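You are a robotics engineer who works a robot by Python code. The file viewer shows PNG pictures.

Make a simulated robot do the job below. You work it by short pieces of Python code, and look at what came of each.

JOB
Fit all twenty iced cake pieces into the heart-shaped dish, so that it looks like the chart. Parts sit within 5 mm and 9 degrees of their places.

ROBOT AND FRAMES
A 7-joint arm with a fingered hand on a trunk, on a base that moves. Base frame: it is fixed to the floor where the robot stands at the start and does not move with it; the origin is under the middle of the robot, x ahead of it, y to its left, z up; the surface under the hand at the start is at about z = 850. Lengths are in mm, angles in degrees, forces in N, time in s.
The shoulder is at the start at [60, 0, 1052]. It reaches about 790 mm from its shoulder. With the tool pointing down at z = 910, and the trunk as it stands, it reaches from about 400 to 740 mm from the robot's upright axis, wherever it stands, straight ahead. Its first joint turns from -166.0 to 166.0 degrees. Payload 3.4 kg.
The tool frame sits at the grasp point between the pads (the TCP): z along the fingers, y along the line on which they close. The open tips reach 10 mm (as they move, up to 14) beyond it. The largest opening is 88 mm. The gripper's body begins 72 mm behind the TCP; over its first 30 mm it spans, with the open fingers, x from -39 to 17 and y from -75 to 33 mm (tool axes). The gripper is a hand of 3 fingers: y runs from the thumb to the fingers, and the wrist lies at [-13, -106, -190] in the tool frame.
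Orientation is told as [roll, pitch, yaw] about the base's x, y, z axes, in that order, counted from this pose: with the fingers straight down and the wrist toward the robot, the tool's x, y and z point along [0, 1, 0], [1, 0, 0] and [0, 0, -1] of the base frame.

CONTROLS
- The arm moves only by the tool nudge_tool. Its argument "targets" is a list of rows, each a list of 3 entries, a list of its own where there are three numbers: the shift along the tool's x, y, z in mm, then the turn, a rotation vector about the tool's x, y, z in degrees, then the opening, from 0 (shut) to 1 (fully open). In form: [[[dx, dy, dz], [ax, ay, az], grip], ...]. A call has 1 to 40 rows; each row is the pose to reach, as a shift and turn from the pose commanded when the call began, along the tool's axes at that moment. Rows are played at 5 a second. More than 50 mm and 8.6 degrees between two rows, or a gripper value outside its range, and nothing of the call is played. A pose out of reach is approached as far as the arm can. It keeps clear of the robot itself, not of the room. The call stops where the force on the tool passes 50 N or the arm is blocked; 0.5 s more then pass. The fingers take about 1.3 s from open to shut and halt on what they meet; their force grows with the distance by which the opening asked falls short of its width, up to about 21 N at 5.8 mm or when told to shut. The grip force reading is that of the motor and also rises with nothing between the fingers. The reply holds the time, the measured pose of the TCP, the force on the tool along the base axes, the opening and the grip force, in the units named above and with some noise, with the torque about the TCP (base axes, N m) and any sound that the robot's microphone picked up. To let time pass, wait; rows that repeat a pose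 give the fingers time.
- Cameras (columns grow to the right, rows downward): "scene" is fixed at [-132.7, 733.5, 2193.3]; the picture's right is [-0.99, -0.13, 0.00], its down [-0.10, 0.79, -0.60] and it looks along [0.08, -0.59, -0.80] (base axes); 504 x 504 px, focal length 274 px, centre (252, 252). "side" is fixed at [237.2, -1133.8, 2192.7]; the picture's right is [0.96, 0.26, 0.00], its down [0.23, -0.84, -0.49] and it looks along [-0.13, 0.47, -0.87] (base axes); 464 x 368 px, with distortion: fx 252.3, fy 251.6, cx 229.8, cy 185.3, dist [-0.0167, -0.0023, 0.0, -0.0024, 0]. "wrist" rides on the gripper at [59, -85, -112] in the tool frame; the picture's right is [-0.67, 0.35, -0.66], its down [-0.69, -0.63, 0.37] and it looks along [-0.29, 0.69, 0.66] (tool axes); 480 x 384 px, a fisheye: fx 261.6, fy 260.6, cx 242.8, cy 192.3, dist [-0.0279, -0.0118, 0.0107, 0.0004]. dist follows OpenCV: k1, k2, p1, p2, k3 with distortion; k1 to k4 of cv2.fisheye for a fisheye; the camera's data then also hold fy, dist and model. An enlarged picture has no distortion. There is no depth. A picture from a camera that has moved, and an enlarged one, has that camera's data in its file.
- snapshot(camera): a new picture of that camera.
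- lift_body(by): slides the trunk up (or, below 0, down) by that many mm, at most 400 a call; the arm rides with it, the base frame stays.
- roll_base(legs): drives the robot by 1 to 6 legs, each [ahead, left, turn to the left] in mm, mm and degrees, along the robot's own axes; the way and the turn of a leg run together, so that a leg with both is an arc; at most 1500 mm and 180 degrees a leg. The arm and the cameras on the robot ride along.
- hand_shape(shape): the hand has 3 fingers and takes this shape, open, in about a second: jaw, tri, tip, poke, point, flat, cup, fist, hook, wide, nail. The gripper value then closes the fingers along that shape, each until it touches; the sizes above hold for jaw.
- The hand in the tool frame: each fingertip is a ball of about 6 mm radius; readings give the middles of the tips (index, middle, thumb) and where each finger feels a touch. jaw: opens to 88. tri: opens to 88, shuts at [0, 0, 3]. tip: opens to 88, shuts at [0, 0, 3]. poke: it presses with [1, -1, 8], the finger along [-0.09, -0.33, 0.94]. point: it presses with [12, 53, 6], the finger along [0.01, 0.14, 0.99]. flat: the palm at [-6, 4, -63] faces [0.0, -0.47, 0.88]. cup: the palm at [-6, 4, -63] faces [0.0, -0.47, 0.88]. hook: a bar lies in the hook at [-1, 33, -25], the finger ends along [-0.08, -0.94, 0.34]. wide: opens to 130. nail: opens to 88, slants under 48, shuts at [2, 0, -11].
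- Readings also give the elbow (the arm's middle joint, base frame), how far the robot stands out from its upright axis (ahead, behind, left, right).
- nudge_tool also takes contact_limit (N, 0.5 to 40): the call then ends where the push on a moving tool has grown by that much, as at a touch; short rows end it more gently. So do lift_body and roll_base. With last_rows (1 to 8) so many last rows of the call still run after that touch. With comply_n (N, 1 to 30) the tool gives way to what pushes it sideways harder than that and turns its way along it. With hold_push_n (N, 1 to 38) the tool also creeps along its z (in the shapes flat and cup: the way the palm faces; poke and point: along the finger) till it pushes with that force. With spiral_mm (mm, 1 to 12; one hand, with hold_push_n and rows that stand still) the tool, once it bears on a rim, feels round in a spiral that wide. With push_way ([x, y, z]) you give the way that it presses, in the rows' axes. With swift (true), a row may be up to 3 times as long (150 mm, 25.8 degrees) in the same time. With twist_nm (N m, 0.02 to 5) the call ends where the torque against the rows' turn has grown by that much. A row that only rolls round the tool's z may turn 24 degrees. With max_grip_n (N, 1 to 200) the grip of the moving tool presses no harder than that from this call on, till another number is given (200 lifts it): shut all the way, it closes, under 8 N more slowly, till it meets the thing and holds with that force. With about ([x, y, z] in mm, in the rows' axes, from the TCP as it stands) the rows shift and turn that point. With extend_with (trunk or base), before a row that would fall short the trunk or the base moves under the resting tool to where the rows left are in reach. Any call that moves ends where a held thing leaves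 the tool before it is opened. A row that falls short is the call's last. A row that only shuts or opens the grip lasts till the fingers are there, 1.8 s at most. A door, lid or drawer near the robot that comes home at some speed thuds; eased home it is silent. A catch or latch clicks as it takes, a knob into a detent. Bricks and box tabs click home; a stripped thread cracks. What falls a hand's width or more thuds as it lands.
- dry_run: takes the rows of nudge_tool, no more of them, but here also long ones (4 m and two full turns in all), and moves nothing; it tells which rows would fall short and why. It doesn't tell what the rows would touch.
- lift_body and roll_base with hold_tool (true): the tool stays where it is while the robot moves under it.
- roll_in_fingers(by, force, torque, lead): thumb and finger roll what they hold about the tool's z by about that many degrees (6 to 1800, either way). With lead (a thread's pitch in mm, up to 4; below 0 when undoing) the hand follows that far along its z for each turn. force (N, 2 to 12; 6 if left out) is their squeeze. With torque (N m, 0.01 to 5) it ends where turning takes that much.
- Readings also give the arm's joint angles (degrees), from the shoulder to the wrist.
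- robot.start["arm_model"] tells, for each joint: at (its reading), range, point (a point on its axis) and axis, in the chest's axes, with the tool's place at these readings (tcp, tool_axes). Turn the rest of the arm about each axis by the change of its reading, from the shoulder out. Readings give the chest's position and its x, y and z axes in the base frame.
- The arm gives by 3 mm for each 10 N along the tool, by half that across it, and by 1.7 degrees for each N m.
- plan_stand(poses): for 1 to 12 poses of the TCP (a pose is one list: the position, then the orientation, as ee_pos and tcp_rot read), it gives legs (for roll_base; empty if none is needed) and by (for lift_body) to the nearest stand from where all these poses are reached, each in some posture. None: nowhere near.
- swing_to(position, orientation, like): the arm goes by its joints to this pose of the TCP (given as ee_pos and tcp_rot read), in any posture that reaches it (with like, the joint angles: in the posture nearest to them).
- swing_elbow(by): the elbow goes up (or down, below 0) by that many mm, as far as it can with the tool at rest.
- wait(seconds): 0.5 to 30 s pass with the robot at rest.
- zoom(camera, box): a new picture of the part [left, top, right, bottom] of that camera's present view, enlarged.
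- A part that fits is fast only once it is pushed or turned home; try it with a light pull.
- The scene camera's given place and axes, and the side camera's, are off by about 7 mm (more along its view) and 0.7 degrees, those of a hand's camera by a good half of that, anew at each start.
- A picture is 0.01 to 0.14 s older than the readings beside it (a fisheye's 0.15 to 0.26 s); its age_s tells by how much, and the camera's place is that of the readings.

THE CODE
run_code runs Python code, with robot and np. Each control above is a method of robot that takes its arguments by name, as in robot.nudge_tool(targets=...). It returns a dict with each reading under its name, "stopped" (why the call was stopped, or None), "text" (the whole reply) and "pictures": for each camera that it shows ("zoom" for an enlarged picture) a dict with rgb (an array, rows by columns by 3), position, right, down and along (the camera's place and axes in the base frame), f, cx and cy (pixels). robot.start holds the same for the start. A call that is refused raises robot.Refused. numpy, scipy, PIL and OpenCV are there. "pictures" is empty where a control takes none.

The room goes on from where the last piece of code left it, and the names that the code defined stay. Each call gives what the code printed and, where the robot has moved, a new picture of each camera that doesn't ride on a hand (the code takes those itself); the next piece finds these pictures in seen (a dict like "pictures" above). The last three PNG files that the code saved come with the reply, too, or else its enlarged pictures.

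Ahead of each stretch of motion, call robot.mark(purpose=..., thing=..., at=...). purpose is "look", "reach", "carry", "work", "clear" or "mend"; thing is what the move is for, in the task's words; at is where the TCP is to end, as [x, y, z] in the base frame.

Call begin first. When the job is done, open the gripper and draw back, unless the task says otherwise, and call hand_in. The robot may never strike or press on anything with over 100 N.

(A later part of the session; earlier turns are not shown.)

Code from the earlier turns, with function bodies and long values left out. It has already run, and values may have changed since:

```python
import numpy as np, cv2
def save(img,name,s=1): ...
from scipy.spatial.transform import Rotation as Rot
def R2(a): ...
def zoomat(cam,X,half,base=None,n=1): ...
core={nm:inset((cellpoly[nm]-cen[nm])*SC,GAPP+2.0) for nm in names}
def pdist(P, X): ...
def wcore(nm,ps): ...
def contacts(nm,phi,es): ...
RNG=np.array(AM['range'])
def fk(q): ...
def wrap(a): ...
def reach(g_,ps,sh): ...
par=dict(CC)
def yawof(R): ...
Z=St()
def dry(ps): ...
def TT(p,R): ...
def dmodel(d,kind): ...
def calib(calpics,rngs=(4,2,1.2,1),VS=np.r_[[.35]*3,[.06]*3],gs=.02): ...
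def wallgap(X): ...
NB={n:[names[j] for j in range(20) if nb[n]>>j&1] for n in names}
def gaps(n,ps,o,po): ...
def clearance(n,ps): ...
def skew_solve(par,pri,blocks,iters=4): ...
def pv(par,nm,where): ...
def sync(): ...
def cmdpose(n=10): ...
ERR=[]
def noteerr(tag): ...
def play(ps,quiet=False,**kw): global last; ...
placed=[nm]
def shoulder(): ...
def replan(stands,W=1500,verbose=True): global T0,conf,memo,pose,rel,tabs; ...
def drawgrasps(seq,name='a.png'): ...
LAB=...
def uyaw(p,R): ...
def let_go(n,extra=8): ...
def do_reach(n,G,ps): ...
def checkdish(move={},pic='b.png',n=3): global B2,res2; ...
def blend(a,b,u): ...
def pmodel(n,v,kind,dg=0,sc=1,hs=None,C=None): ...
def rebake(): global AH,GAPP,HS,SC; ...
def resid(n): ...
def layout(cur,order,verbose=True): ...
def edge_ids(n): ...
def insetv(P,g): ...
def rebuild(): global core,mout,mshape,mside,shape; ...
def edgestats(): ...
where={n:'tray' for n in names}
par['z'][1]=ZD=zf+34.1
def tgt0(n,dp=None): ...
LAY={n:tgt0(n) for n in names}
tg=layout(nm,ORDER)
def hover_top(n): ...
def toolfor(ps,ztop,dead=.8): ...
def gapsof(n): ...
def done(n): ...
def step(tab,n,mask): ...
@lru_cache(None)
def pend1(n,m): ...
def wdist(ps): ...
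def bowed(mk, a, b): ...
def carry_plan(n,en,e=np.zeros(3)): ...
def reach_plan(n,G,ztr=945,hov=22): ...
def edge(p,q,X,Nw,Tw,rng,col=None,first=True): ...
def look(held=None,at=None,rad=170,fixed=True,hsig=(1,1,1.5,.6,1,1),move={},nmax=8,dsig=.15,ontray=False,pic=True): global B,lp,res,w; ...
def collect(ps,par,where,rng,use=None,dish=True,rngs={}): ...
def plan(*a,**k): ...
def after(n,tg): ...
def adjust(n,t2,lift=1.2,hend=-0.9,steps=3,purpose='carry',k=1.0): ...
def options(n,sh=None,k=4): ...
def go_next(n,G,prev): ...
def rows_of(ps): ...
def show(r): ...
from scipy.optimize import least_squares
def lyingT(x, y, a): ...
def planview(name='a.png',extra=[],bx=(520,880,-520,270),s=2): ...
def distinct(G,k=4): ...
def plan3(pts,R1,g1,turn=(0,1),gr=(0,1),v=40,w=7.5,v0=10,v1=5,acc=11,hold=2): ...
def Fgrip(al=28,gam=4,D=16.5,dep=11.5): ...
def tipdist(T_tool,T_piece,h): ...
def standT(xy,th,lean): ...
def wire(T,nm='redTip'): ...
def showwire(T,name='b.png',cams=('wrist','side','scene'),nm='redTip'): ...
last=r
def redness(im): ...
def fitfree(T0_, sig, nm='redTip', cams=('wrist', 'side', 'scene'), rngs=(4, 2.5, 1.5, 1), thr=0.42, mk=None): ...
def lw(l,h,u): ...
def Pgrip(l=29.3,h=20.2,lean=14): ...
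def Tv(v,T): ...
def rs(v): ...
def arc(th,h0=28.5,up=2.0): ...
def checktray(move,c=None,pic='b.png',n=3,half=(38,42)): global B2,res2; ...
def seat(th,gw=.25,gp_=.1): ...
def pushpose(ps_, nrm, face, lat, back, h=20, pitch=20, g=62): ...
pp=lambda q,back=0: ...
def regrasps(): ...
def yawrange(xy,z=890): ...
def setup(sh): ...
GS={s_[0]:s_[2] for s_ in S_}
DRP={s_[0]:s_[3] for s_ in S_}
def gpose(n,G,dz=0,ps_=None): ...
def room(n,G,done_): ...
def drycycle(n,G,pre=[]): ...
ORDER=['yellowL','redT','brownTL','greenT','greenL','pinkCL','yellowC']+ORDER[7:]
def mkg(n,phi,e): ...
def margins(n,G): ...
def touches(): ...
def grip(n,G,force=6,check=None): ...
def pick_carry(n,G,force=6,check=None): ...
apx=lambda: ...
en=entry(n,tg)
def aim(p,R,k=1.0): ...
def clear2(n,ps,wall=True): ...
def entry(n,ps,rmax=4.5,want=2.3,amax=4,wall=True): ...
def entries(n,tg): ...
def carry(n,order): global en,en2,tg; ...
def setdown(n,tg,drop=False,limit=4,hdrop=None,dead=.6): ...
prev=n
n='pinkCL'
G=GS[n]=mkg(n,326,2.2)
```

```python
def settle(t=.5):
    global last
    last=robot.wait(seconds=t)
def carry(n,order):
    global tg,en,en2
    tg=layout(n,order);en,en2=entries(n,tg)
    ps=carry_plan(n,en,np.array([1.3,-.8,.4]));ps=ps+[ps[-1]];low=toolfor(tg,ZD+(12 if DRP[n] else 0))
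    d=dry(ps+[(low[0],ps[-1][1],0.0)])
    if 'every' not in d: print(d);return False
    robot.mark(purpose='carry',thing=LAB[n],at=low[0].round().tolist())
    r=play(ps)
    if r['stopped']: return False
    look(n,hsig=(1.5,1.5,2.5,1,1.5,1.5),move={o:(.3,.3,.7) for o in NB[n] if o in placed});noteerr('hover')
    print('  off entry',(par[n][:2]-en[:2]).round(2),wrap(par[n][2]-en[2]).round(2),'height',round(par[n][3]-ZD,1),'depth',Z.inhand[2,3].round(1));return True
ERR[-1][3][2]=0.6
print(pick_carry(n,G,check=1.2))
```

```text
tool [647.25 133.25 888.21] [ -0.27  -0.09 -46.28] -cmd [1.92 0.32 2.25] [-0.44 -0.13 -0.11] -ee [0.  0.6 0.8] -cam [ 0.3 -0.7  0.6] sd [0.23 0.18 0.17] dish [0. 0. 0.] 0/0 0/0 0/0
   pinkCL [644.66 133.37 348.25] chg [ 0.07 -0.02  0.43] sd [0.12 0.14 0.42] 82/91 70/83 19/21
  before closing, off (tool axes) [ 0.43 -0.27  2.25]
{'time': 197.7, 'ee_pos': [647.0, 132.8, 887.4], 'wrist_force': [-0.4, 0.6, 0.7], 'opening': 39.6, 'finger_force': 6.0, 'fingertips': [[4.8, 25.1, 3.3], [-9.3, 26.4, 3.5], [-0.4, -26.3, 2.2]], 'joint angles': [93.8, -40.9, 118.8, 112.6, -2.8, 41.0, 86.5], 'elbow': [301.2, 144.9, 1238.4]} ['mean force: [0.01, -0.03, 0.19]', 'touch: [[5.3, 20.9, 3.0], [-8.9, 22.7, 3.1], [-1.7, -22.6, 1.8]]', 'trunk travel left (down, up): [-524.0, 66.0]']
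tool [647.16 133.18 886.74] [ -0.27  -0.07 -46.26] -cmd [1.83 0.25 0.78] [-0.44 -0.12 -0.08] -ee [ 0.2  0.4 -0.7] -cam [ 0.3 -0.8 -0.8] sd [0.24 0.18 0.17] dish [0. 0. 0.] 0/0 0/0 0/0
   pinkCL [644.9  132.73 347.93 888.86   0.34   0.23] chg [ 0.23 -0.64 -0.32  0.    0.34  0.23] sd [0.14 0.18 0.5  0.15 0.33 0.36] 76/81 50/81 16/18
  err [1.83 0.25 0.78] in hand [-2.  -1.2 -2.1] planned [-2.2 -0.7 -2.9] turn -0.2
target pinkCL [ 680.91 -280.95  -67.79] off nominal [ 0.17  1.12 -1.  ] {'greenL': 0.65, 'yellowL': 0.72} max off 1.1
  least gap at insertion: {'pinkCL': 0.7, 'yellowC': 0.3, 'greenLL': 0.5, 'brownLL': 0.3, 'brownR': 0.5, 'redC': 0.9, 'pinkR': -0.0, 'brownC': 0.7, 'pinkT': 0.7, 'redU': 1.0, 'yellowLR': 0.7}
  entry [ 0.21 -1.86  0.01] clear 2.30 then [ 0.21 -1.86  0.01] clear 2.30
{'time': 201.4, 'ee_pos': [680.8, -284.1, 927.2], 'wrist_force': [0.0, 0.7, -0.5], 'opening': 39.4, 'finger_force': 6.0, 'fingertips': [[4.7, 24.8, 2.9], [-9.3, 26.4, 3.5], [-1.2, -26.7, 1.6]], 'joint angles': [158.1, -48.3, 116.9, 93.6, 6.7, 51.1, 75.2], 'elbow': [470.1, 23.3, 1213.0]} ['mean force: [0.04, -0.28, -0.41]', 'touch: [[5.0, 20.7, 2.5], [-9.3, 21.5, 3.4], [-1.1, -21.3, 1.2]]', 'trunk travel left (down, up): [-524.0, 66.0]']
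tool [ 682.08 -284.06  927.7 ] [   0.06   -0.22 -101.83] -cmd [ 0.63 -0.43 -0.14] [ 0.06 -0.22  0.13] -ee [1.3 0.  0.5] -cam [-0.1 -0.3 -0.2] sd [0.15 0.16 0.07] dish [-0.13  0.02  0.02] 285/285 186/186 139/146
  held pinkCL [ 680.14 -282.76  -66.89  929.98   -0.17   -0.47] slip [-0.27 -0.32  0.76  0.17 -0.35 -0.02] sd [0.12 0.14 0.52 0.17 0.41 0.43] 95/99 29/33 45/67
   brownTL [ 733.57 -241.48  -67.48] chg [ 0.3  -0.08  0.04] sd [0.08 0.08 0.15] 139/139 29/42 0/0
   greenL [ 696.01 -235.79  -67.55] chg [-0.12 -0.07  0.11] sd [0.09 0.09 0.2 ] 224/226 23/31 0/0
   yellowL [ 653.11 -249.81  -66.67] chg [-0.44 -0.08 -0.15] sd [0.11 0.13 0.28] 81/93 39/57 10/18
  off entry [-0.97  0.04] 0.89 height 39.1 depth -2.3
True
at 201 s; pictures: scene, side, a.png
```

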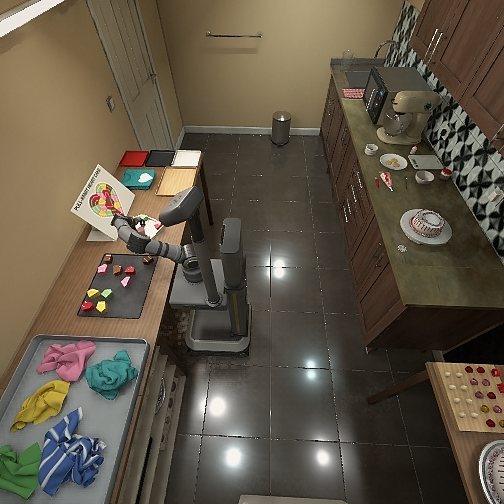

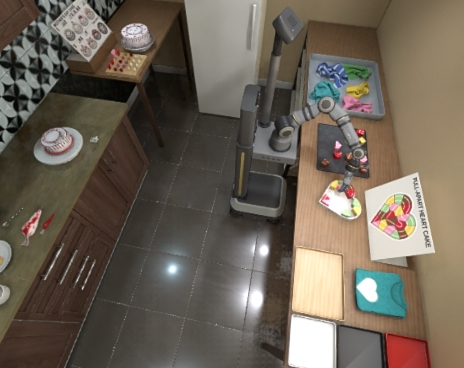

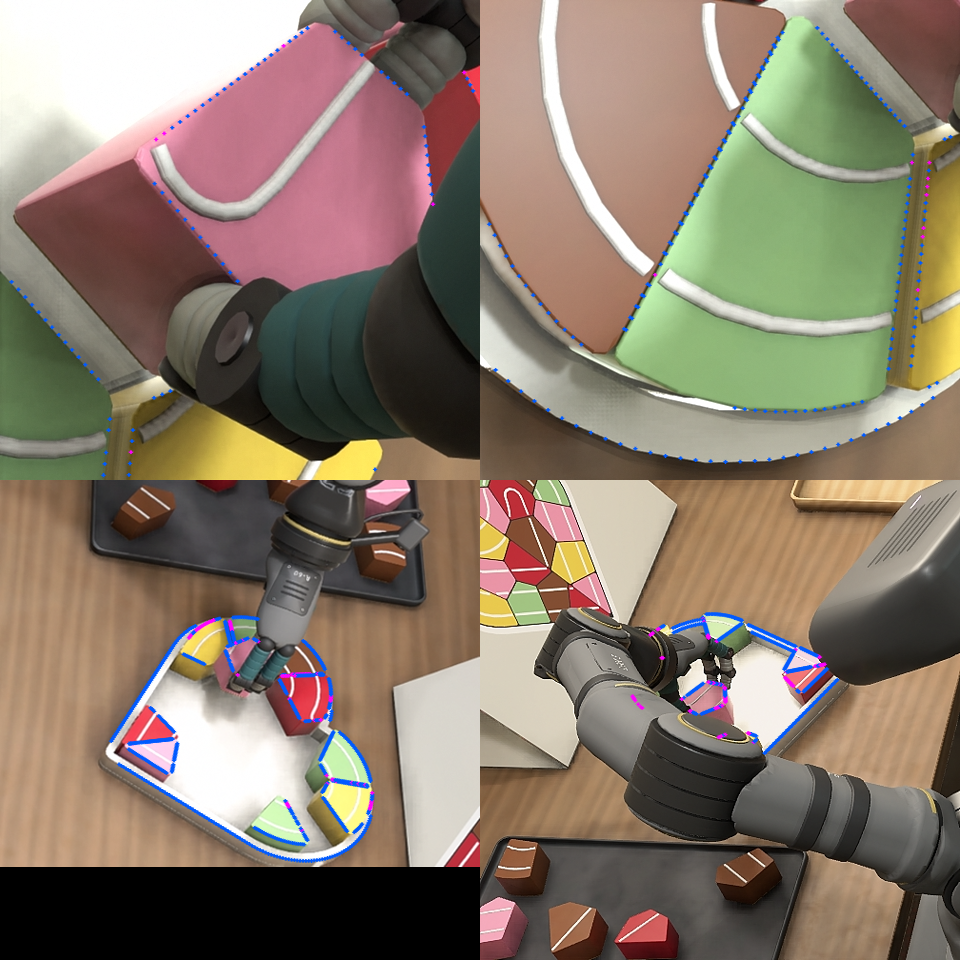

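```python
ERR[-1][3][:]+=[1.3,0,.3]
r=setdown(n,tg,drop=True,hdrop=11.5)
```

```text
{'time': 203.8, 'ee_pos': [680.7, -281.1, 902.3], 'wrist_force': [-0.5, -1.4, 0.0], 'opening': 38.5, 'finger_force': 6.1, 'fingertips': [[4.0, 25.1, 2.6], [-9.3, 26.4, 3.5], [-0.4, -26.9, 2.1]], 'joint angles': [158.1, -52.6, 117.2, 94.0, 10.6, 49.3, 75.7], 'elbow': [482.6, 32.5, 1195.2]} ['mean force: [0.42, 0.48, -0.3]', 'touch: [[3.6, 20.8, 3.2], [-9.5, 20.8, 3.0], [-0.8, -21.2, 2.4]]', 'trunk travel left (down, up): [-524.0, 66.0]']
tool [ 682.91 -282.03  901.13] [   0.11   -0.33 -102.82] -cmd [ 1.68 -0.42  1.46] [ 0.08 -0.25 -0.01] -ee [ 2.2 -0.9 -1.2] -cam [-0.4 -1.3  0.8] sd [0.13 0.14 0.08] dish [ 0.01  0.01 -0.01] 222/222 166/166 146/146
  held pinkCL [ 681.09 -280.88  -69.02  903.01    0.44    1.07] slip [ 0.1  -0.17 -1.14 -0.39  0.74  1.55] sd [0.15 0.16 0.6  0.18 0.44 0.51] 42/42 24/34 53/70
   greenL [ 696.16 -236.08  -67.8 ] chg [ 0.15 -0.29 -0.25] sd [0.1  0.1  0.25] 158/158 24/31 0/0
   yellowL [ 653.19 -249.86  -66.7 ] chg [ 0.08 -0.05 -0.03] sd [0.11 0.13 0.31] 79/80 54/62 31/49
  off target [0.18 0.07] -1.23 height 12.15 gaps {'greenL': 0.02, 'yellowL': 0.62}
at 204 s; pictures: scene, side, a.png
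```

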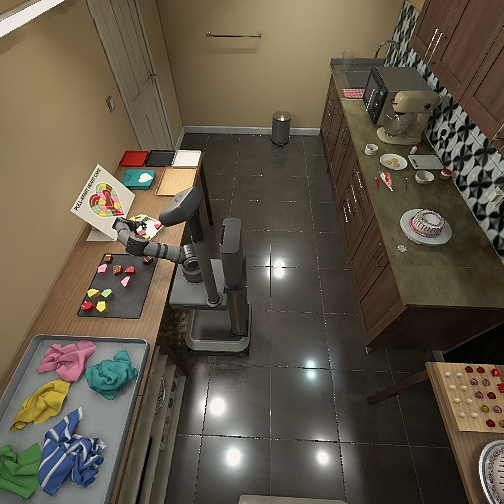

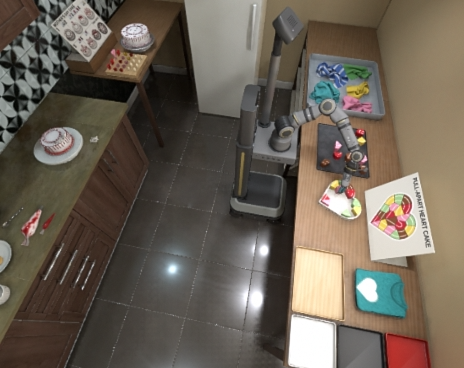

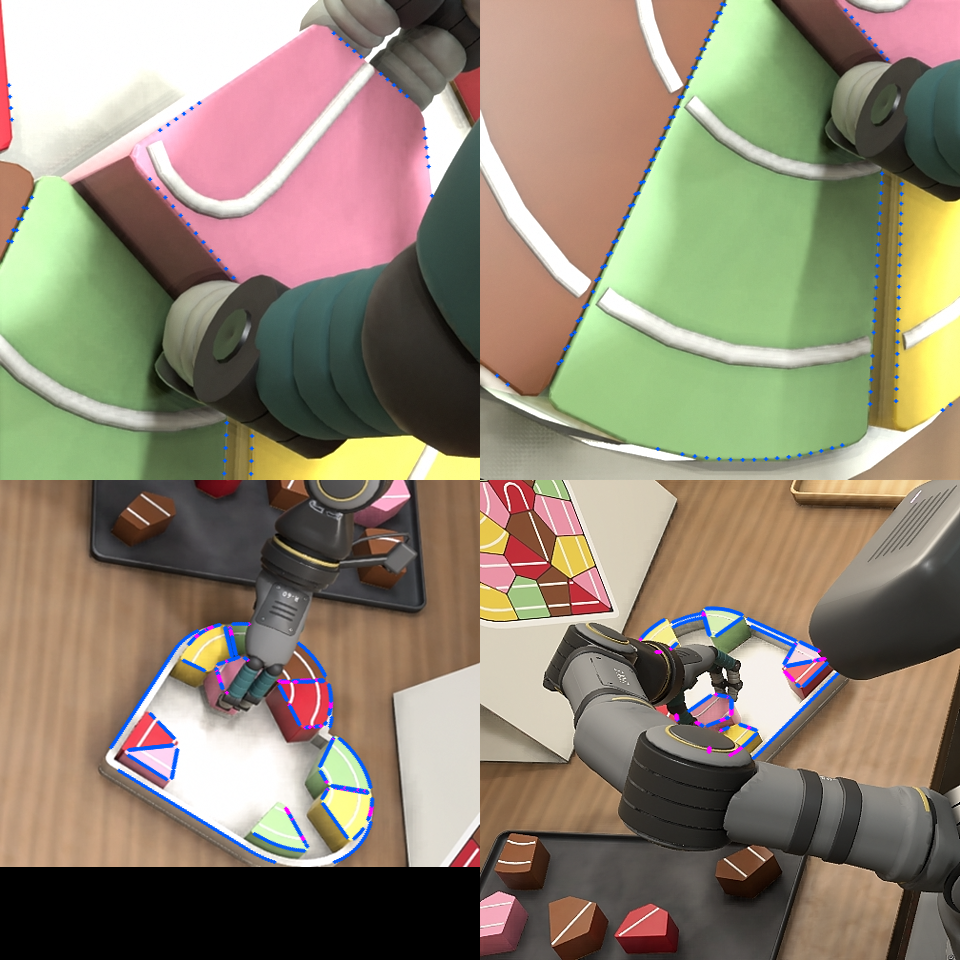

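```python
def release(n,extra=6):
    r=let_go(n,extra);show(r);v=par[n].copy();par[n]=np.r_[v[:3],ZD,0,0];where[n]='free'
    look(move={n:(1.5,1.5,3,1.5,1.5,1.5),**{o:(.4,.4,.8) for o in NB[n] if o in placed}})
    print('  landed off target',(par[n][:2]-tg[:2]).round(2),wrap(par[n][2]-tg[2]).round(2),'height',round(par[n][3]-ZD,2),'tilt',par[n][4:].round(1),gapsof(n))
release(n)
```

```text
{'time': 204.9, 'ee_pos': [680.7, -280.8, 902.3], 'wrist_force': [-0.5, -0.3, 0.2], 'opening': 47.6, 'finger_force': 0.0, 'fingertips': [[4.9, 30.6, 3.8], [-8.8, 30.2, 3.4], [-0.6, -30.5, 2.8]], 'joint angles': [158.1, -52.6, 117.2, 94.1, 10.6, 49.3, 75.7], 'elbow': [483.2, 29.1, 1195.6]} ['mean force: [0.09, 0.0, -0.02]', 'trunk travel left (down, up): [-524.0, 66.0]']
tool [ 682.89 -281.67  901.06] [   0.07   -0.29 -102.83] -cmd [ 1.67 -0.06  1.39] [ 0.05 -0.21 -0.02] -ee [ 2.2 -0.9 -1.2] -cam [-0.5 -1.3  0.6] sd [0.13 0.14 0.08] dish [-0.02  0.   -0.01] 233/233 167/167 145/146
   greenL [ 696.16 -235.88  -67.36] chg [-0.    0.2   0.44] sd [0.1  0.1  0.24] 139/144 31/39 0/0
   pinkCL [ 679.57 -282.71  -69.52  890.81    0.78    0.5 ] chg [-1.52 -1.83 -0.51 -0.06  0.78  0.5 ] sd [0.15 0.17 0.75 0.17 0.44 0.52] 46/46 34/34 47/69
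   yellowL [ 653.22 -249.8   -66.77] chg [ 0.03  0.06 -0.07] sd [0.11 0.13 0.33] 59/59 69/80 38/53
  landed off target [-1.33 -1.76] -1.73 height -0.06 tilt [0.8 0.5] {'greenL': 2.37, 'yellowL': 1.03}
at 205 s; pictures: scene, side, a.png
```

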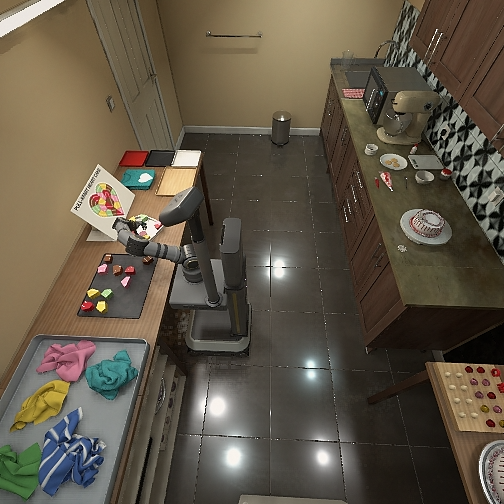

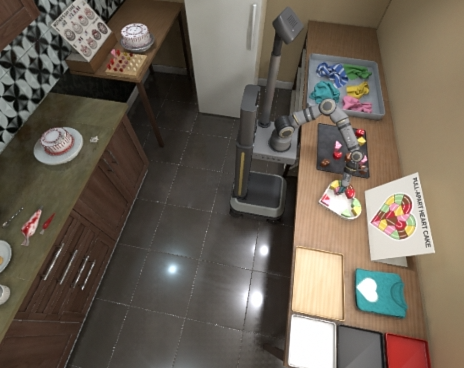

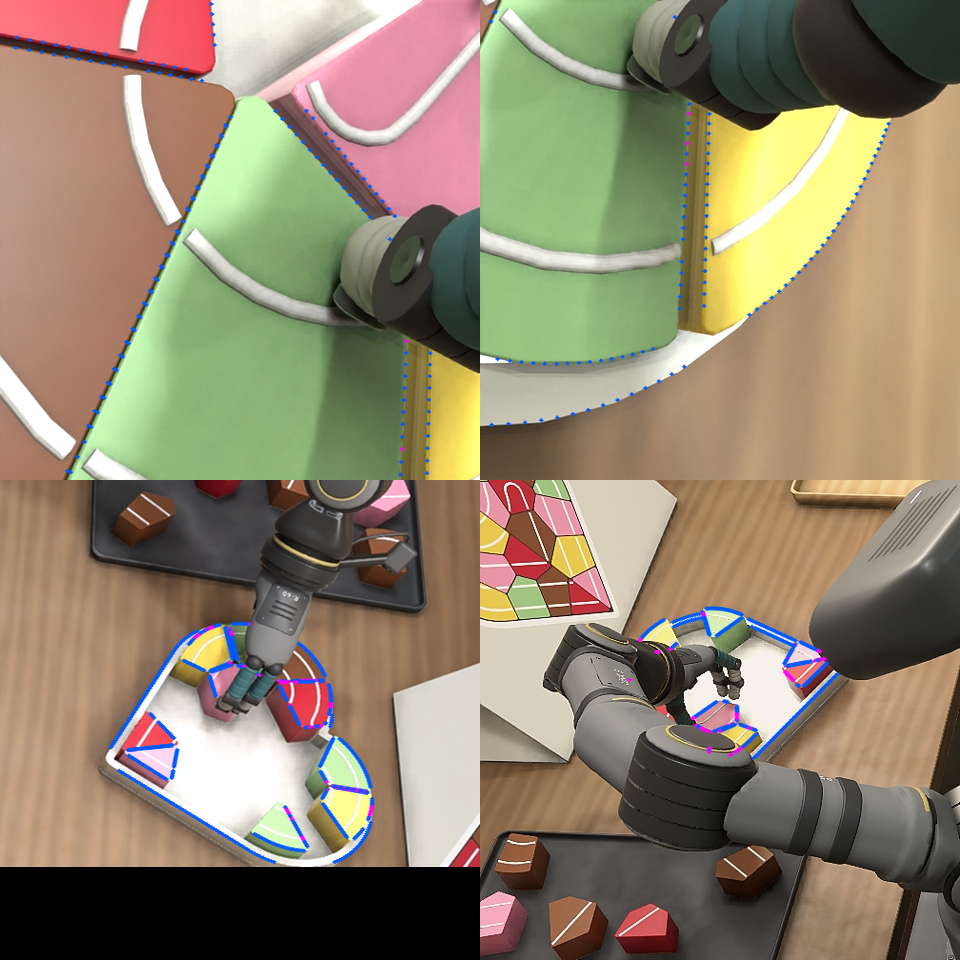

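```python
def faceat(n,phi,e=0.):
    c=contacts(n,phi,np.array([float(e)]));a=phi+c[:2,1,0].mean();d=R2(a)@[1,0];return a,(core[n]@d).max()+2
def tipsW(p_,R_,g_): h=g_*44+6.1;return np.array([p_+R_@np.array(q) for q in ([5.2,h,3],[-9,h,3],[0,-h,2.6])])
def ballgaps(p_,R_,g_,ns=None):
    F=tipsW(p_,R_,g_);return np.min([np.hypot(np.maximum(pdist(wcore(o,par[o][:3]),F[:,:2])-2,0),np.maximum(F[:,2]-ZD,0))-6 for o in (ns or placed)],0)
done(n);aF,fF=faceat(n,326,2.2);xF=R2(aF+90)@[1,0];cf=core[n][abs(core[n]@R2(aF)@[1,0]-fF+2)<.3]@xF;print(aF,fF,cf)
t2=tg+np.r_[R2(70)@[.55,0],.3];gg=50;e=Z.tp-Z.p
pp=lambda q,back:(lambda t:(t[0]-e,t[1],t[2]))(pushpose(q,aF,fF,cf.mean(),back,h=25,pitch=17,g=gg))
A=pp(par[n],3.5);B_=pp(t2,-.3)
ps=[blend((Z.p,Z.R),A,u)+(gg/88,) for u in (.25,.65,1)]+[blend(A,B_,u)+(gg/88,) for u in (.5,.85,1,1,1)]
ps[0][0][2]+=.8;ps[1][0][2]+=.8
print([ballgaps(p_+e,R_,g_).round(1).tolist() for p_,R_,g_ in ps],dry(ps))
```

```text
330.39358581562783 22.408347804480815 [-11.49521651   8.79366337]
[[3.1, 2.5, 2.9], [3.1, 2.8, 3.7], [3.5, 3.5, 3.6], [0.3, 0.5, 3.6], [-2.0, -1.6, 3.6], [-3.0, -2.5, 3.6], [-3.0, -2.5, 3.6], [-3.0, -2.5, 3.6]] every row is in reach
at 205 s; pictures: scene, side
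```

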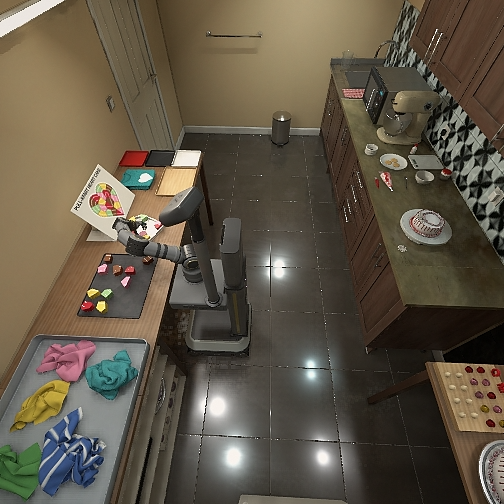

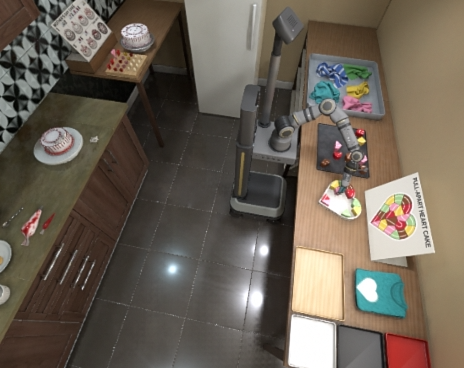

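```python
A=pp(par[n],4.8)
ps=[blend((Z.p,Z.R),A,u)+(gg/88,) for u in (.2,.5,.8,1)]+[blend(A,B_,u)+(gg/88,) for u in (.45,.8,1,1,1,1)]
for k_,dz in enumerate((1.2,1.8,1.4,.5)): ps[k_][0][2]+=dz
robot.mark(purpose='work',thing=LAB[n],at=B_[0].round().tolist())
r=play(ps,contact_limit=3);par[n]=t2.copy()
look(move={n:(1.5,1.5,3),**{o:(.4,.4,.8) for o in NB[n] if o in placed}});noteerr('down');print('off target',(par[n]-tg).round(2),gapsof(n))
```

```text
{'time': 207.2, 'ee_pos': [681.3, -281.0, 891.9], 'wrist_force': [-0.2, -0.6, 0.7], 'opening': 49.9, 'finger_force': 0.1, 'fingertips': [[5.5, 30.5, 4.0], [-9.4, 31.2, 4.0], [0.3, -32.5, 3.4]], 'joint angles': [162.1, -60.4, 106.5, 92.4, 46.3, 58.7, 41.6], 'elbow': [500.4, 18.1, 1169.1]} ['mean force: [-0.21, -0.24, 0.42]', 'trunk travel left (down, up): [-524.0, 66.0]']
tool [ 681.97 -280.44  892.4 ] [  0.27  17.03 -97.19] -cmd [ 1.9  -0.74 -0.04] [ 0.27  0.03 -0.09] -ee [0.7 0.6 0.5] -cam [-1.4  0.8  0.5] sd [0.15 0.16 0.07] dish [ 0.05  0.1  -0.01] 207/207 164/164 132/138
   greenL [ 696.12 -235.71  -67.28] chg [-0.05  0.17  0.08] sd [0.1  0.09 0.23] 173/177 19/27 0/0
   pinkCL [ 680.58 -281.42  -70.02] chg [-0.52 -0.98 -2.53] sd [0.24 0.16 1.02] 34/52 14/33 21/67
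   yellowL [ 653.17 -249.72  -66.81] chg [-0.05  0.08 -0.04] sd [0.12 0.13 0.3 ] 56/58 63/80 43/58
off target [-0.33 -0.47 -2.23] {'greenL': 0.84, 'yellowL': 0.62}
at 207 s; pictures: scene, side, a.png
```

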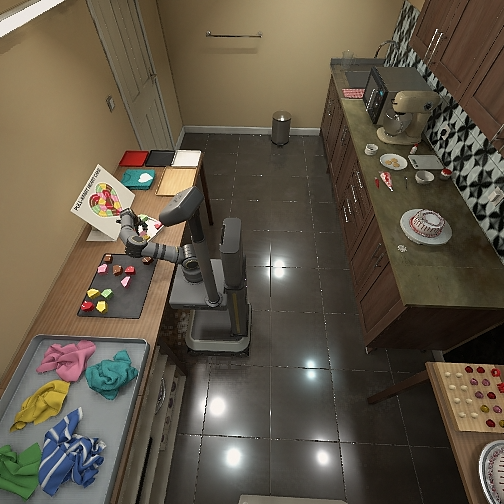

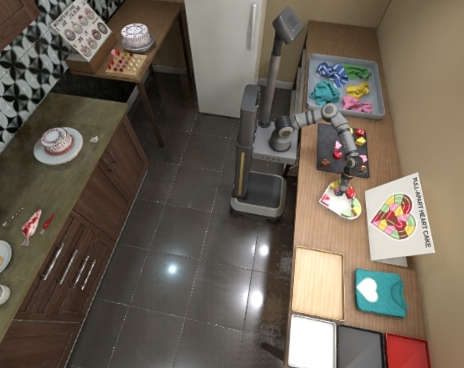

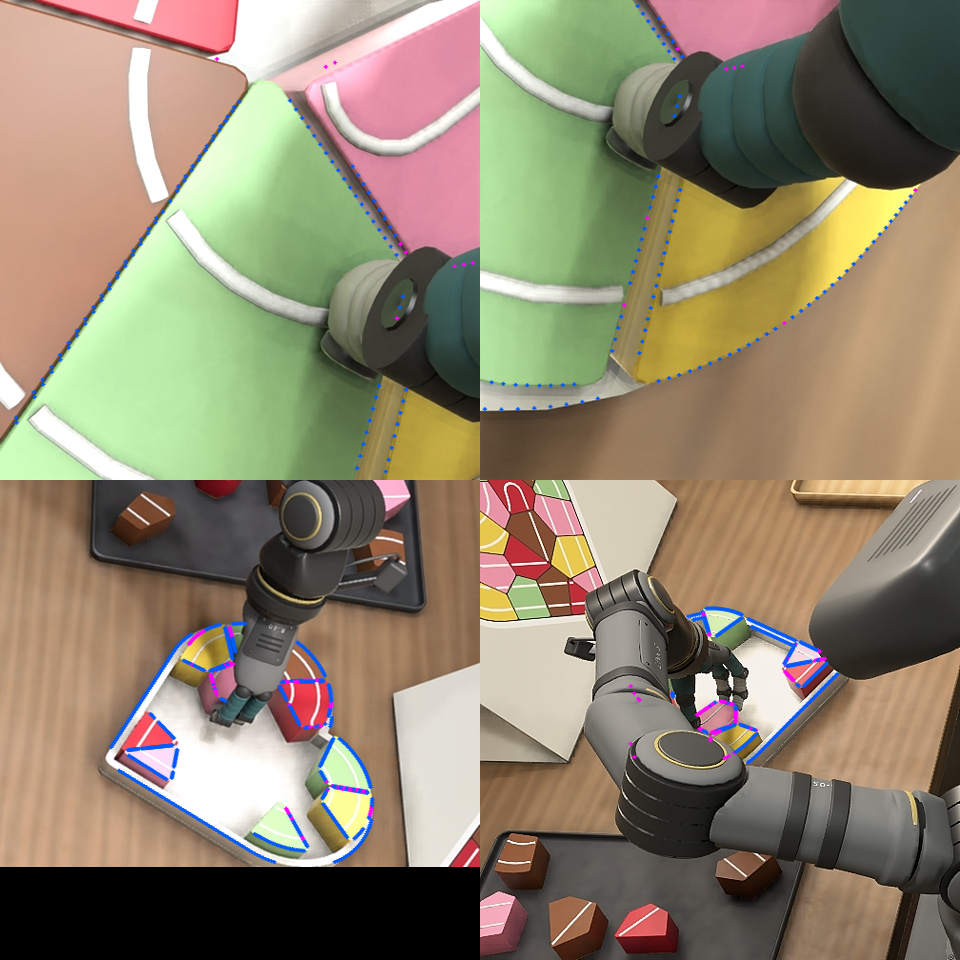

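```python
def lookfree(n,sig=(1.5,1.5,3,1,3,3),times=2):
    par[n]=np.r_[par[n][:3],ZD,0,0];where[n]='free'
    for k_ in range(times): look(move={n:sig},at=np.r_[par[n][:2],890])
    v=par[n].copy();par[n]=v[:3].copy();where[n]='dish';return v
v=lookfree(n);print(v.round(2),gapsof(n))
zi=zoomat('wrist',np.r_[par[n][:2],890],70,base=Z.w,n=1);save(zi['rgb'],'b.png',2)
```

```text
tool [ 682.01 -280.49  892.52] [  0.27  17.08 -97.17] -cmd [ 1.94 -0.79  0.07] [ 0.27  0.08 -0.08] -ee [0.7 0.5 0.6] -cam [-1.4  0.7  0.6] sd [0.15 0.15 0.07] dish [ 0.02  0.03 -0.01] 208/208 164/164 132/138
   pinkCL [ 681.89 -283.    -69.03  888.55    1.2     0.45] chg [ 1.31 -1.58  0.99 -2.32  1.2   0.45] sd [0.15 0.14 0.65 0.23 0.57 0.71] 55/74 1/32 41/56
tool [ 681.96 -280.48  892.45] [  0.28  17.06 -97.17] -cmd [ 1.9  -0.78  0.01] [ 0.28  0.06 -0.07] -ee [0.7 0.5 0.5] -cam [-1.4  0.7  0.5] sd [0.14 0.15 0.07] dish [-0.03  0.01 -0.  ] 207/207 164/164 132/139
   pinkCL [ 681.96 -283.24  -68.21  888.07    1.28    0.28] chg [ 0.07 -0.24  0.83 -0.48  0.08 -0.17] sd [0.14 0.13 0.58 0.21 0.55 0.65] 81/98 3/23 43/50
[ 681.96 -283.24  -68.21  888.07    1.28    0.28] {'greenL': 2.25, 'yellowL': 3.39}
at 207 s; pictures: a.png, b.png
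```

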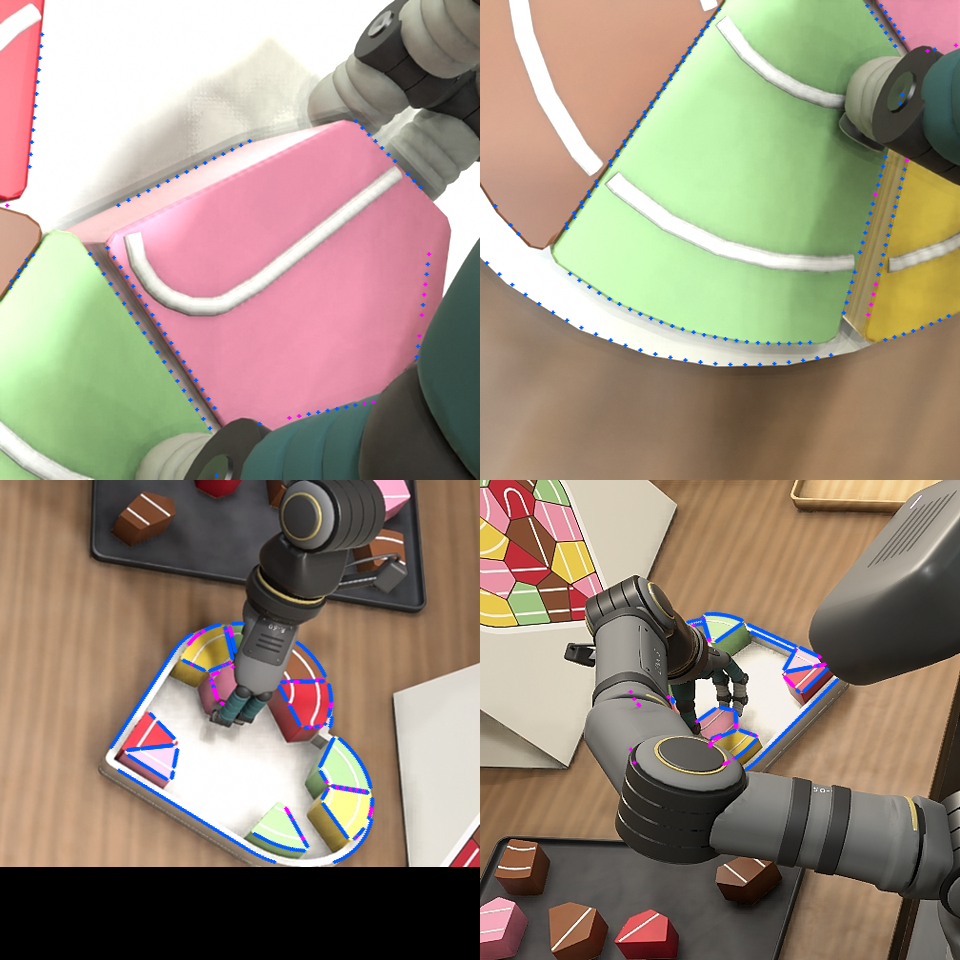

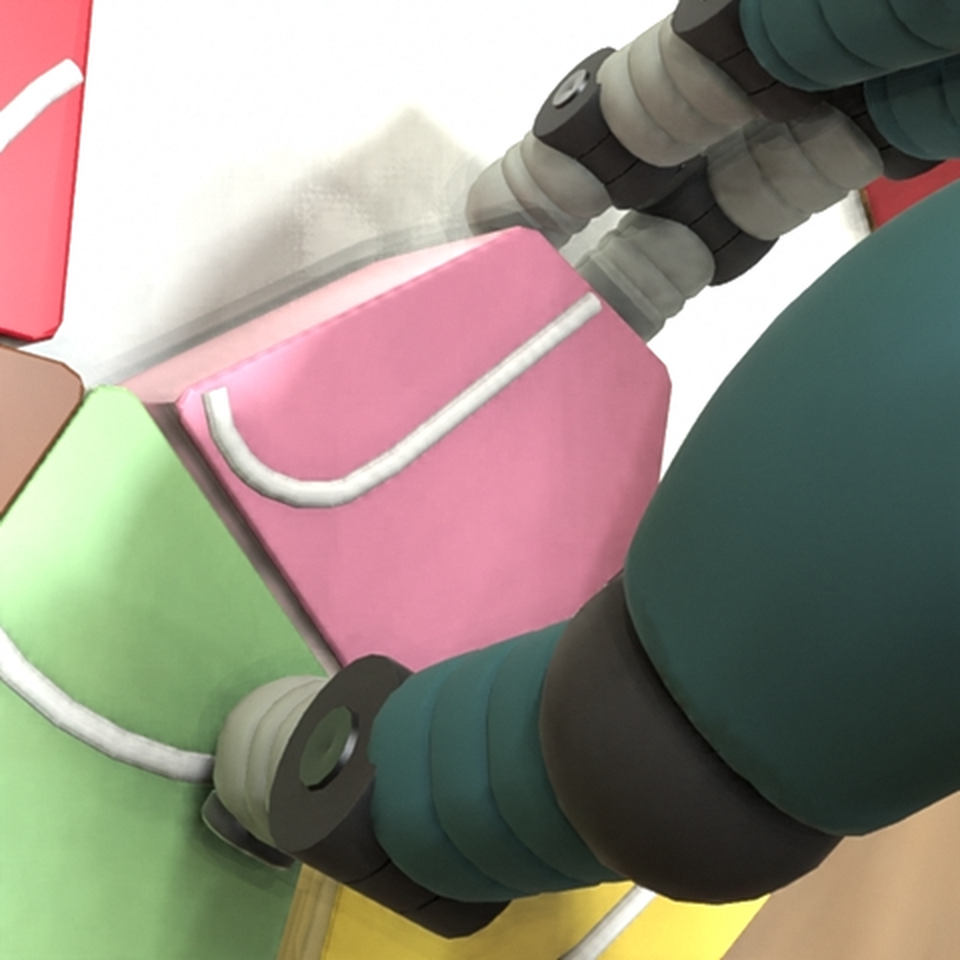

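```python
where[n]='dish';par[n]=np.array([679.6,-282.5,-69.])
for k_ in range(2): look(move={n:(1.5,1.5,3)},at=np.r_[par[n][:2],890])
print('off target',(par[n]-tg).round(2),gapsof(n));print('ball gaps',ballgaps(Z.tp,Z.tR,Z.g,[n]).round(2), last['fingertips'])
F=np.array([Z.tp+Z.tR@np.array(q) for q in last['fingertips']]);print((pdist(wcore(n,par[n]),F[:,:2])-8).round(2),F.round(1))
```

```text
tool [ 682.02 -280.49  892.54] [  0.27  17.09 -97.18] -cmd [ 1.95 -0.8   0.1 ] [ 0.27  0.09 -0.08] -ee [0.7 0.5 0.6] -cam [-1.4  0.7  0.6] sd [0.15 0.15 0.07] dish [ 0.02  0.01 -0.01] 207/207 164/164 132/139
   pinkCL [ 680.53 -281.45  -69.97] chg [ 0.93  1.05 -0.97] sd [0.25 0.17 1.17] 29/42 14/36 16/66
tool [ 682.02 -280.52  892.52] [  0.27  17.1  -97.18] -cmd [ 1.95 -0.82  0.08] [ 0.27  0.1  -0.08] -ee [0.7 0.5 0.6] -cam [-1.4  0.7  0.6] sd [0.15 0.15 0.07] dish [ 0.    0.01 -0.  ] 210/210 164/164 131/137
   pinkCL [ 680.25 -281.32  -68.63] chg [-0.28  0.13  1.34] sd [0.21 0.14 1.04] 30/38 20/36 33/67
off target [-0.65 -0.37 -0.84] {'greenL': 1.03, 'yellowL': 0.75}
ball gaps [-0.7  -0.46  6.85] [[5.5, 30.5, 4.0], [-9.4, 31.2, 4.0], [0.3, -32.5, 3.4]]
[-1.58 -0.65  5.39] [[ 684.  -309.   879.8]
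 [ 669.1 -307.8  879.5]
 [ 686.3 -248.7  898.8]]
at 207 s; pictures: a.png
```

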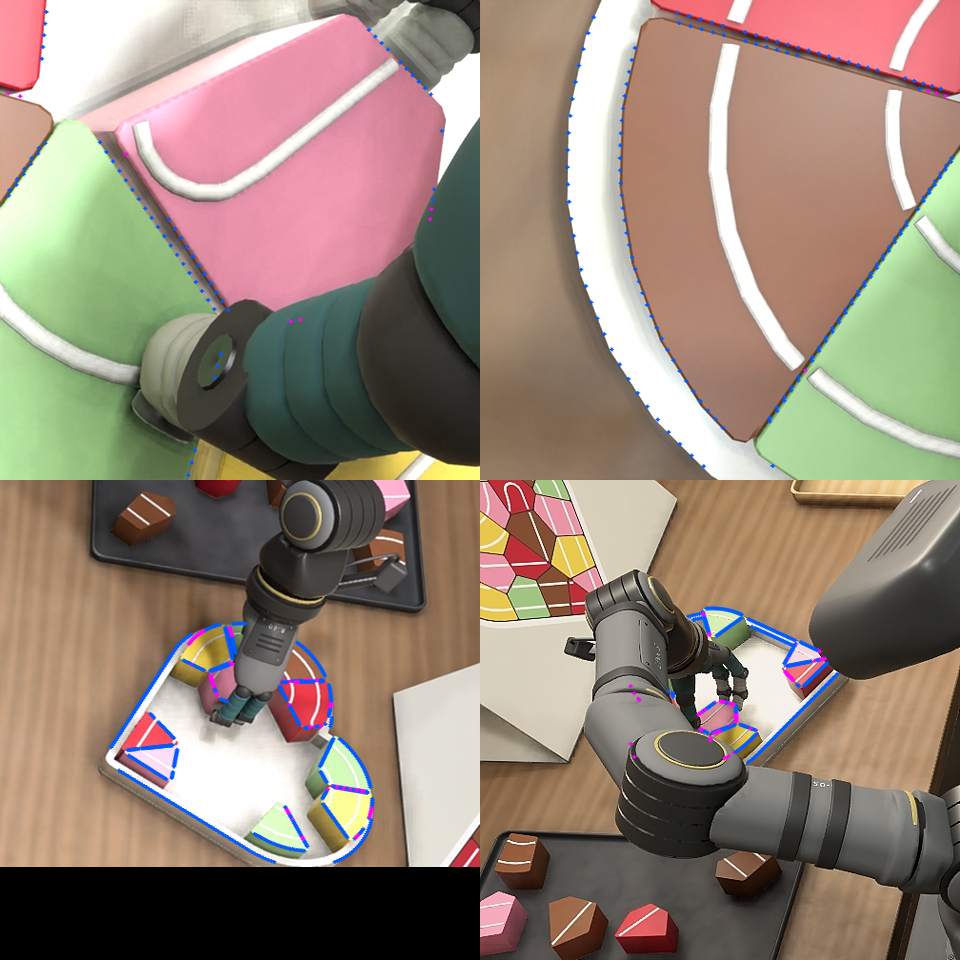

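```python
prevq=n;n='yellowC'
for phi in (278,280,282,284):
    for e in (0,1.5,3): G=mkg(n,phi,e);print(G.round(1),margins(n,G),np.r_[reach(G,par[n],shoulder())+reach(G,LAY[n],shoulder())].round())
def reach_plan(n,G,ztr=945,hov=22):
    hp,hR=gpose(n,G,hov);hp=hp-[1.8,0,0];low=Z.p[2]<ztr-15;pit=abs(Z.R[2,1])>.1;d_=np.r_[R2(yawof(Z.R))@[1,0],0]*pit
    a=np.r_[Z.p[:2]+6*d_[:2],ztr+4*pit];b=np.r_[hp[:2],ztr+8];pre=[Z.p+5*d_+[0,0,7]] if pit else []
    return bowed(lambda m:plan(pre+([a] if low else [])+m+[b,hp],hR,(G[4]+10)/88,dyaw=uyaw(hp,hR)-uyaw(Z.p,Z.R),turn=((32 if pit else 22) if low else 0,22),gr=(30,30),v0=8,v1=3,acc=10),a,b)
G=GS[n]=mkg(n,280,1.5);print(room(n,G,placed),drycycle(n,G));print(dry(reach_plan(n,G)))
```

```text
[  0.  278.    0.    2.2  41.    0.1  -0.1  -5.4   1.5] [[-12.0, 11.5], [0.0, 0.0], [-12.0, 12.0]] [ 508.  -69.  567. -129.]
[  0.  278.    1.5   2.2  41.    0.   -0.1  -0.1   1.5] [[-12.0, 10.0], [-1.0, 12.0], [-12.0, 12.0]] [ 510.  -69.  568. -129.]
[  0.  278.    3.    2.3  40.9   0.   -0.1  -0.1   1.5] [[-12.0, 8.5], [-2.5, 12.0], [-12.0, 12.0]] [ 511.  -70.  569. -129.]
[  0.  280.    0.    2.2  41.    0.5  -2.1  -2.1   3.5] [[-12.0, 10.5], [-0.5, 12.0], [-12.0, 12.0]] [ 505.  -67.  564. -128.]
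[  0.  280.    1.5   2.2  41.    0.5  -2.1  -2.1   3.5] [[-12.0, 9.0], [-2.0, 12.0], [-12.0, 12.0]] [ 506.  -67.  565. -128.]
[  0.  280.    3.    2.3  40.9   0.5  -2.1  -2.1   3.5] [[-12.0, 7.5], [-3.5, 12.0], [-12.0, 12.0]] [ 508.  -67.  566. -127.]
[  0.  282.    0.    2.1  41.1   1.   -4.1  -4.1   5.5] [[-12.0, 9.5], [-1.5, 12.0], [-12.0, 12.0]] [ 502.  -65.  561. -126.]
[  0.  282.    1.5   2.3  41.    1.   -4.1  -4.1   5.5] [[-12.0, 8.0], [-3.0, 12.0], [-12.0, 12.0]] [ 503.  -65.  562. -126.]
[  0.  282.    3.    2.4  41.    1.   -4.1  -4.1   5.5] [[-12.0, 6.5], [-4.5, 12.0], [-12.0, 12.0]] [ 505.  -65.  563. -126.]
[  0.  284.    0.    2.1  41.2   1.5  -6.1  -6.1   7.5] [[-12.0, 8.5], [-2.0, 12.0], [-12.0, 12.0]] [ 499.  -63.  558. -124.]
[  0.  284.    1.5   2.3  41.1   1.5  -6.1  -6.1   7.5] [[-12.0, 7.0], [-3.5, 12.0], [-12.0, 12.0]] [ 500.  -63.  559. -124.]
[  0.  284.    3.    2.4  41.1   1.5  -6.1  -6.1   7.5] [[-12.0, 5.5], [-5.0, 12.0], [-12.0, 12.0]] [ 502.  -63.  560. -124.]
({}, {'redT': -19.2, 'pinkCL': -0.4}) would fall short: row 11, 12 (row 11: joint 1 at its end (1 is at the shoulder); short by 70.0 mm and 17.0 degrees; another posture of the arm reaches the last pose; with extend_with the robot looks f
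every row is in reach
at 207 s; pictures: scene, side
```

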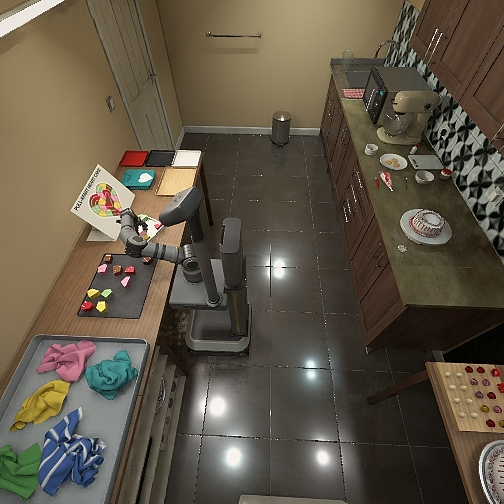

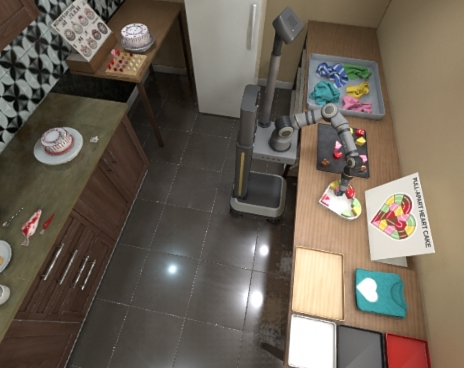

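```python
for m in ['greenLL','brownLL','redC','yellowLR','pinkT']: print(m,drycycle(m,GS[m])[:150])
q0=np.array(last['joint angles']);CP=np.array(last['chest position']);CA=np.array(last['chest axes']).T
def fkw(q):
    p,R,ax,pt=fk(q);return CP+CA@p,CA@R,pt@CA.T+CP
p,R,pt=fkw(q0);print(p.round(1),Z.tp.round(1),np.abs(R-Z.tR).max().round(3),np.abs(R.T-Z.tR).max().round(3),pt.round(0))
def ik(p_,R_,q,wq=.02):
    qs=q.copy()
    def f(v):
        a,b,_=fkw(v);return np.r_[a-p_,np.degrees(Rot.from_matrix(b@R_.T).as_rotvec())*3,wq*(v-qs)]
    return least_squares(f,np.clip(q,RNG[:,0]+1,RNG[:,1]-1),bounds=(RNG[:,0],RNG[:,1])).x
gp,gR=gpose(n,G)
for seed in ([-20,50,0,70,-30,60,80],[20,50,40,70,-60,60,90],[-50,50,-40,70,0,60,60]):
    q=ik(gp+[0,0,80],gR,np.array(seed,float));print(q.round(0),fkw(q)[0].round(0),fkw(q)[2][3].round(0))
```

```text
greenLL would fall short: row 11, 12 (row 11: joint 1 at its end (1 is at the shoulder); short by 102.0 mm and 22.0 degrees; another posture of the arm reache
brownLL every row is in reach
redC every row is in reach
yellowLR would fall short: row 10, 11 (row 10: joint 1 at its end (1 is at the shoulder); short by 91.0 mm and 5.0 degrees; another posture of the arm reaches 
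pinkT every row is in reach
[ 680.3 -280.1  890.7] [ 682.  -280.5  892.5] 0.003 0.583 [[ 275.  -39.  896.]
 [ 275.  -39. 1050.]
 [ 338.  -13. 1088.]
 [ 501.   19. 1170.]
 [ 576.  -54. 1160.]
 [ 673. -233. 1103.]
 [ 670. -257. 1037.]]
[-26.  40.  -3.  69. -37.  60.  83.] [804. 144. 966.] [ 444.   58. 1226.]
[ -0.  46.  40.  69. -68.  73.  93.] [804. 144. 966.] [ 479.    0. 1210.]
[-50.  48. -45.  69.  -2.  55.  65.] [804. 144. 966.] [ 416.  119. 1206.]
at 207 s; pictures: scene, side
```

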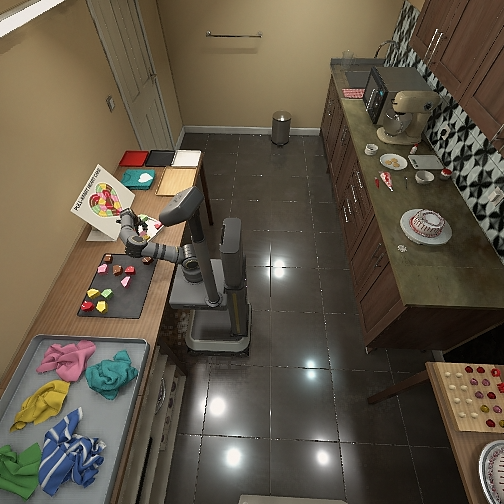

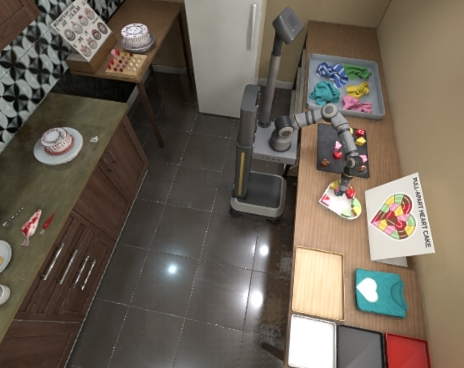

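```python
n='brownLL'
for phi in (40,42,44,46,48):
    es=np.arange(-10,2,.1);c=contacts(n,phi,es);e=es[np.argmin(abs(c[0,0]-c[1,0])+50*(c[0,1]<10)+50*(c[1,1]>-10))]
    for e_ in (e,e+1.2): G=mkg(n,phi,e_);print(G.round(1),margins(n,G)[2],room(n,G,placed))
for m in ('pinkR','pinkT'):
  print(m)
  for phi in ((128,130,132,134,136) if m=='pinkR' else (0,2,4,6,8)):
    es=np.arange(-10,10,.1);c=contacts(m,phi,es);e=es[np.argmin(abs(c[0,0]-c[1,0])+50*(c[0,1]<10)+50*(c[1,1]>-10))];G=mkg(m,phi,e);print(G.round(1),margins(m,G)[2])
```

```text
[  0.   40.   -3.8   0.1  52.3   0.   33.9 -40.1  -5. ] [-6.0, 12.0] ({}, {})
[  0.   40.   -2.6   0.1  52.5  -1.8  33.9 -40.1  -5. ] [-7.0, 12.0] ({}, {})
[  0.   42.   -4.6   0.   52.2   0.   31.9 -42.1  -3. ] [-4.0, 12.0] ({}, {'redTip': 5.7})
[  0.   42.   -3.4   0.1  52.4  -1.8  31.9 -41.2  -3. ] [-5.0, 12.0] ({}, {})
[  0.   44.   -5.4  -0.1  52.1   0.   29.9 -44.1  -1. ] [-2.0, 12.0] ({}, {'redTip': 4.2})
[  0.   44.   -4.2  -0.1  52.3  -1.7  29.9 -40.5  -1. ] [-3.0, 12.0] ({}, {'redTip': 5.1})
[  0.   46.   -6.2  -0.3  52.1   0.   27.9 -46.1   0. ] [0.0, 12.0] ({}, {'redTip': 2.9})
[  0.   46.   -5.   -0.2  52.3  -1.7  27.9 -39.8   1. ] [-1.0, 12.0] ({}, {'redTip': 3.7})
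[  0.   48.   -7.   -0.5  52.    0.1  25.9 -48.1  -9.6] [0.0, 0.0] ({}, {'redTip': 1.6})
[  0.   48.   -5.8  -0.4  52.3  -1.6  25.9 -39.   -2.4] [0.0, 0.0] ({}, {'redTip': 2.4})
pinkR
[  0.  128.   -2.8   1.5  50.7  -0.   35.4 -24.1  -7. ] [-12.0, 12.0]
[  0.  130.   -3.5   1.4  50.4  -0.   33.4 -26.1  -5. ] [-12.0, 12.0]
[  0.  132.   -4.2   1.3  50.2  -0.   31.4 -28.1  -3. ] [-11.5, 12.0]
[  0.  134.   -4.9   1.2  50.1  -0.   29.4 -30.1  -1. ] [-10.0, 12.0]
[  0.  136.   -5.6   1.   50.   -0.   27.4 -32.1   1. ] [-8.0, 12.0]
pinkT
[  0.    0.    6.6   3.   35.1  -0.1  47.9 -27.4  -0. ] [-12.0, 12.0]
[  0.    2.    5.9   3.1  35.    0.1  45.9 -29.4   2. ] [-12.0, 12.0]
[  0.    4.    5.3   3.2  34.9   0.   43.9 -31.4   4. ] [-12.0, 12.0]
[  0.    6.    4.7   3.3  34.9   0.   41.9 -33.4   6. ] [-12.0, 12.0]
[  0.    8.    4.1   3.3  35.   -0.   39.9 -35.4   8. ] [-12.0, 12.0]
at 207 s; pictures: none, as the robot has not moved
```

```python
G=GS[n]=mkg(n,40,-3.7);ORDER=[o for o in ORDER if o in placed]+['brownLL','greenLL','yellowC','brownR','redC','pinkR','brownC','pinkT','redU','yellowLR']
print(drycycle(n,G),wdist(reach_plan(n,G)).round(0))
print(go_next(n,G,None));checkdish({'pinkCL':(1,1,2)});print(gapsof('pinkCL'))
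```

```text
every row is in reach [449. 452. 443. 429. 416. 404. 393. 383. 374. 366. 359. 353. 347. 343. 338. 334. 330. 325. 320. 313. 309. 306. 305. 305. 305.]
{'time': 212.4, 'ee_pos': [587.2, -101.3, 906.4], 'wrist_force': [-0.1, 0.1, -0.5], 'opening': 63.0, 'finger_force': 0.0, 'fingertips': [[4.9, 36.0, 4.2], [-9.5, 37.5, 3.1], [0.1, -37.0, 3.0]], 'joint angles': [150.5, -19.6, 111.0, 130.4, 66.1, 63.6, -130.3], 'elbow': [374.0, -7.4, 1295.7]} ['mean force: [0.0, -0.19, -0.33]', 'trunk travel left (down, up): [-524.0, 66.0]']
tool [ 587.47 -101.35  906.02] [-0.03  0.1  53.52] -cmd [ 1.75  0.17 -0.54] [-0.03  0.1   0.01] -ee [ 0.3 -0.1 -0.4] -cam [ 0.1 -1.5  0.1] sd [0.29 0.3  0.19] dish [-0.03 -0.04 -0.  ] 46/46 36/36 66/82
   brownLL [ 583.92 -100.17   13.24] chg [-0.03 -0.04 -0.27] sd [0.13 0.14 0.34] 92/98 25/46 73/76
True
dish [ 0.06 -0.1   0.01]
   pinkCL [ 680.28 -281.39  -68.1 ] chg [ 0.02 -0.07  0.53] sd [0.2  0.18 0.84] 81 96% clear 0.89 off [-0.5  0.7 -1.3]
{'greenL': 1.24, 'yellowL': 0.89}
at 212 s; pictures: scene, side, a.png, b.png
```

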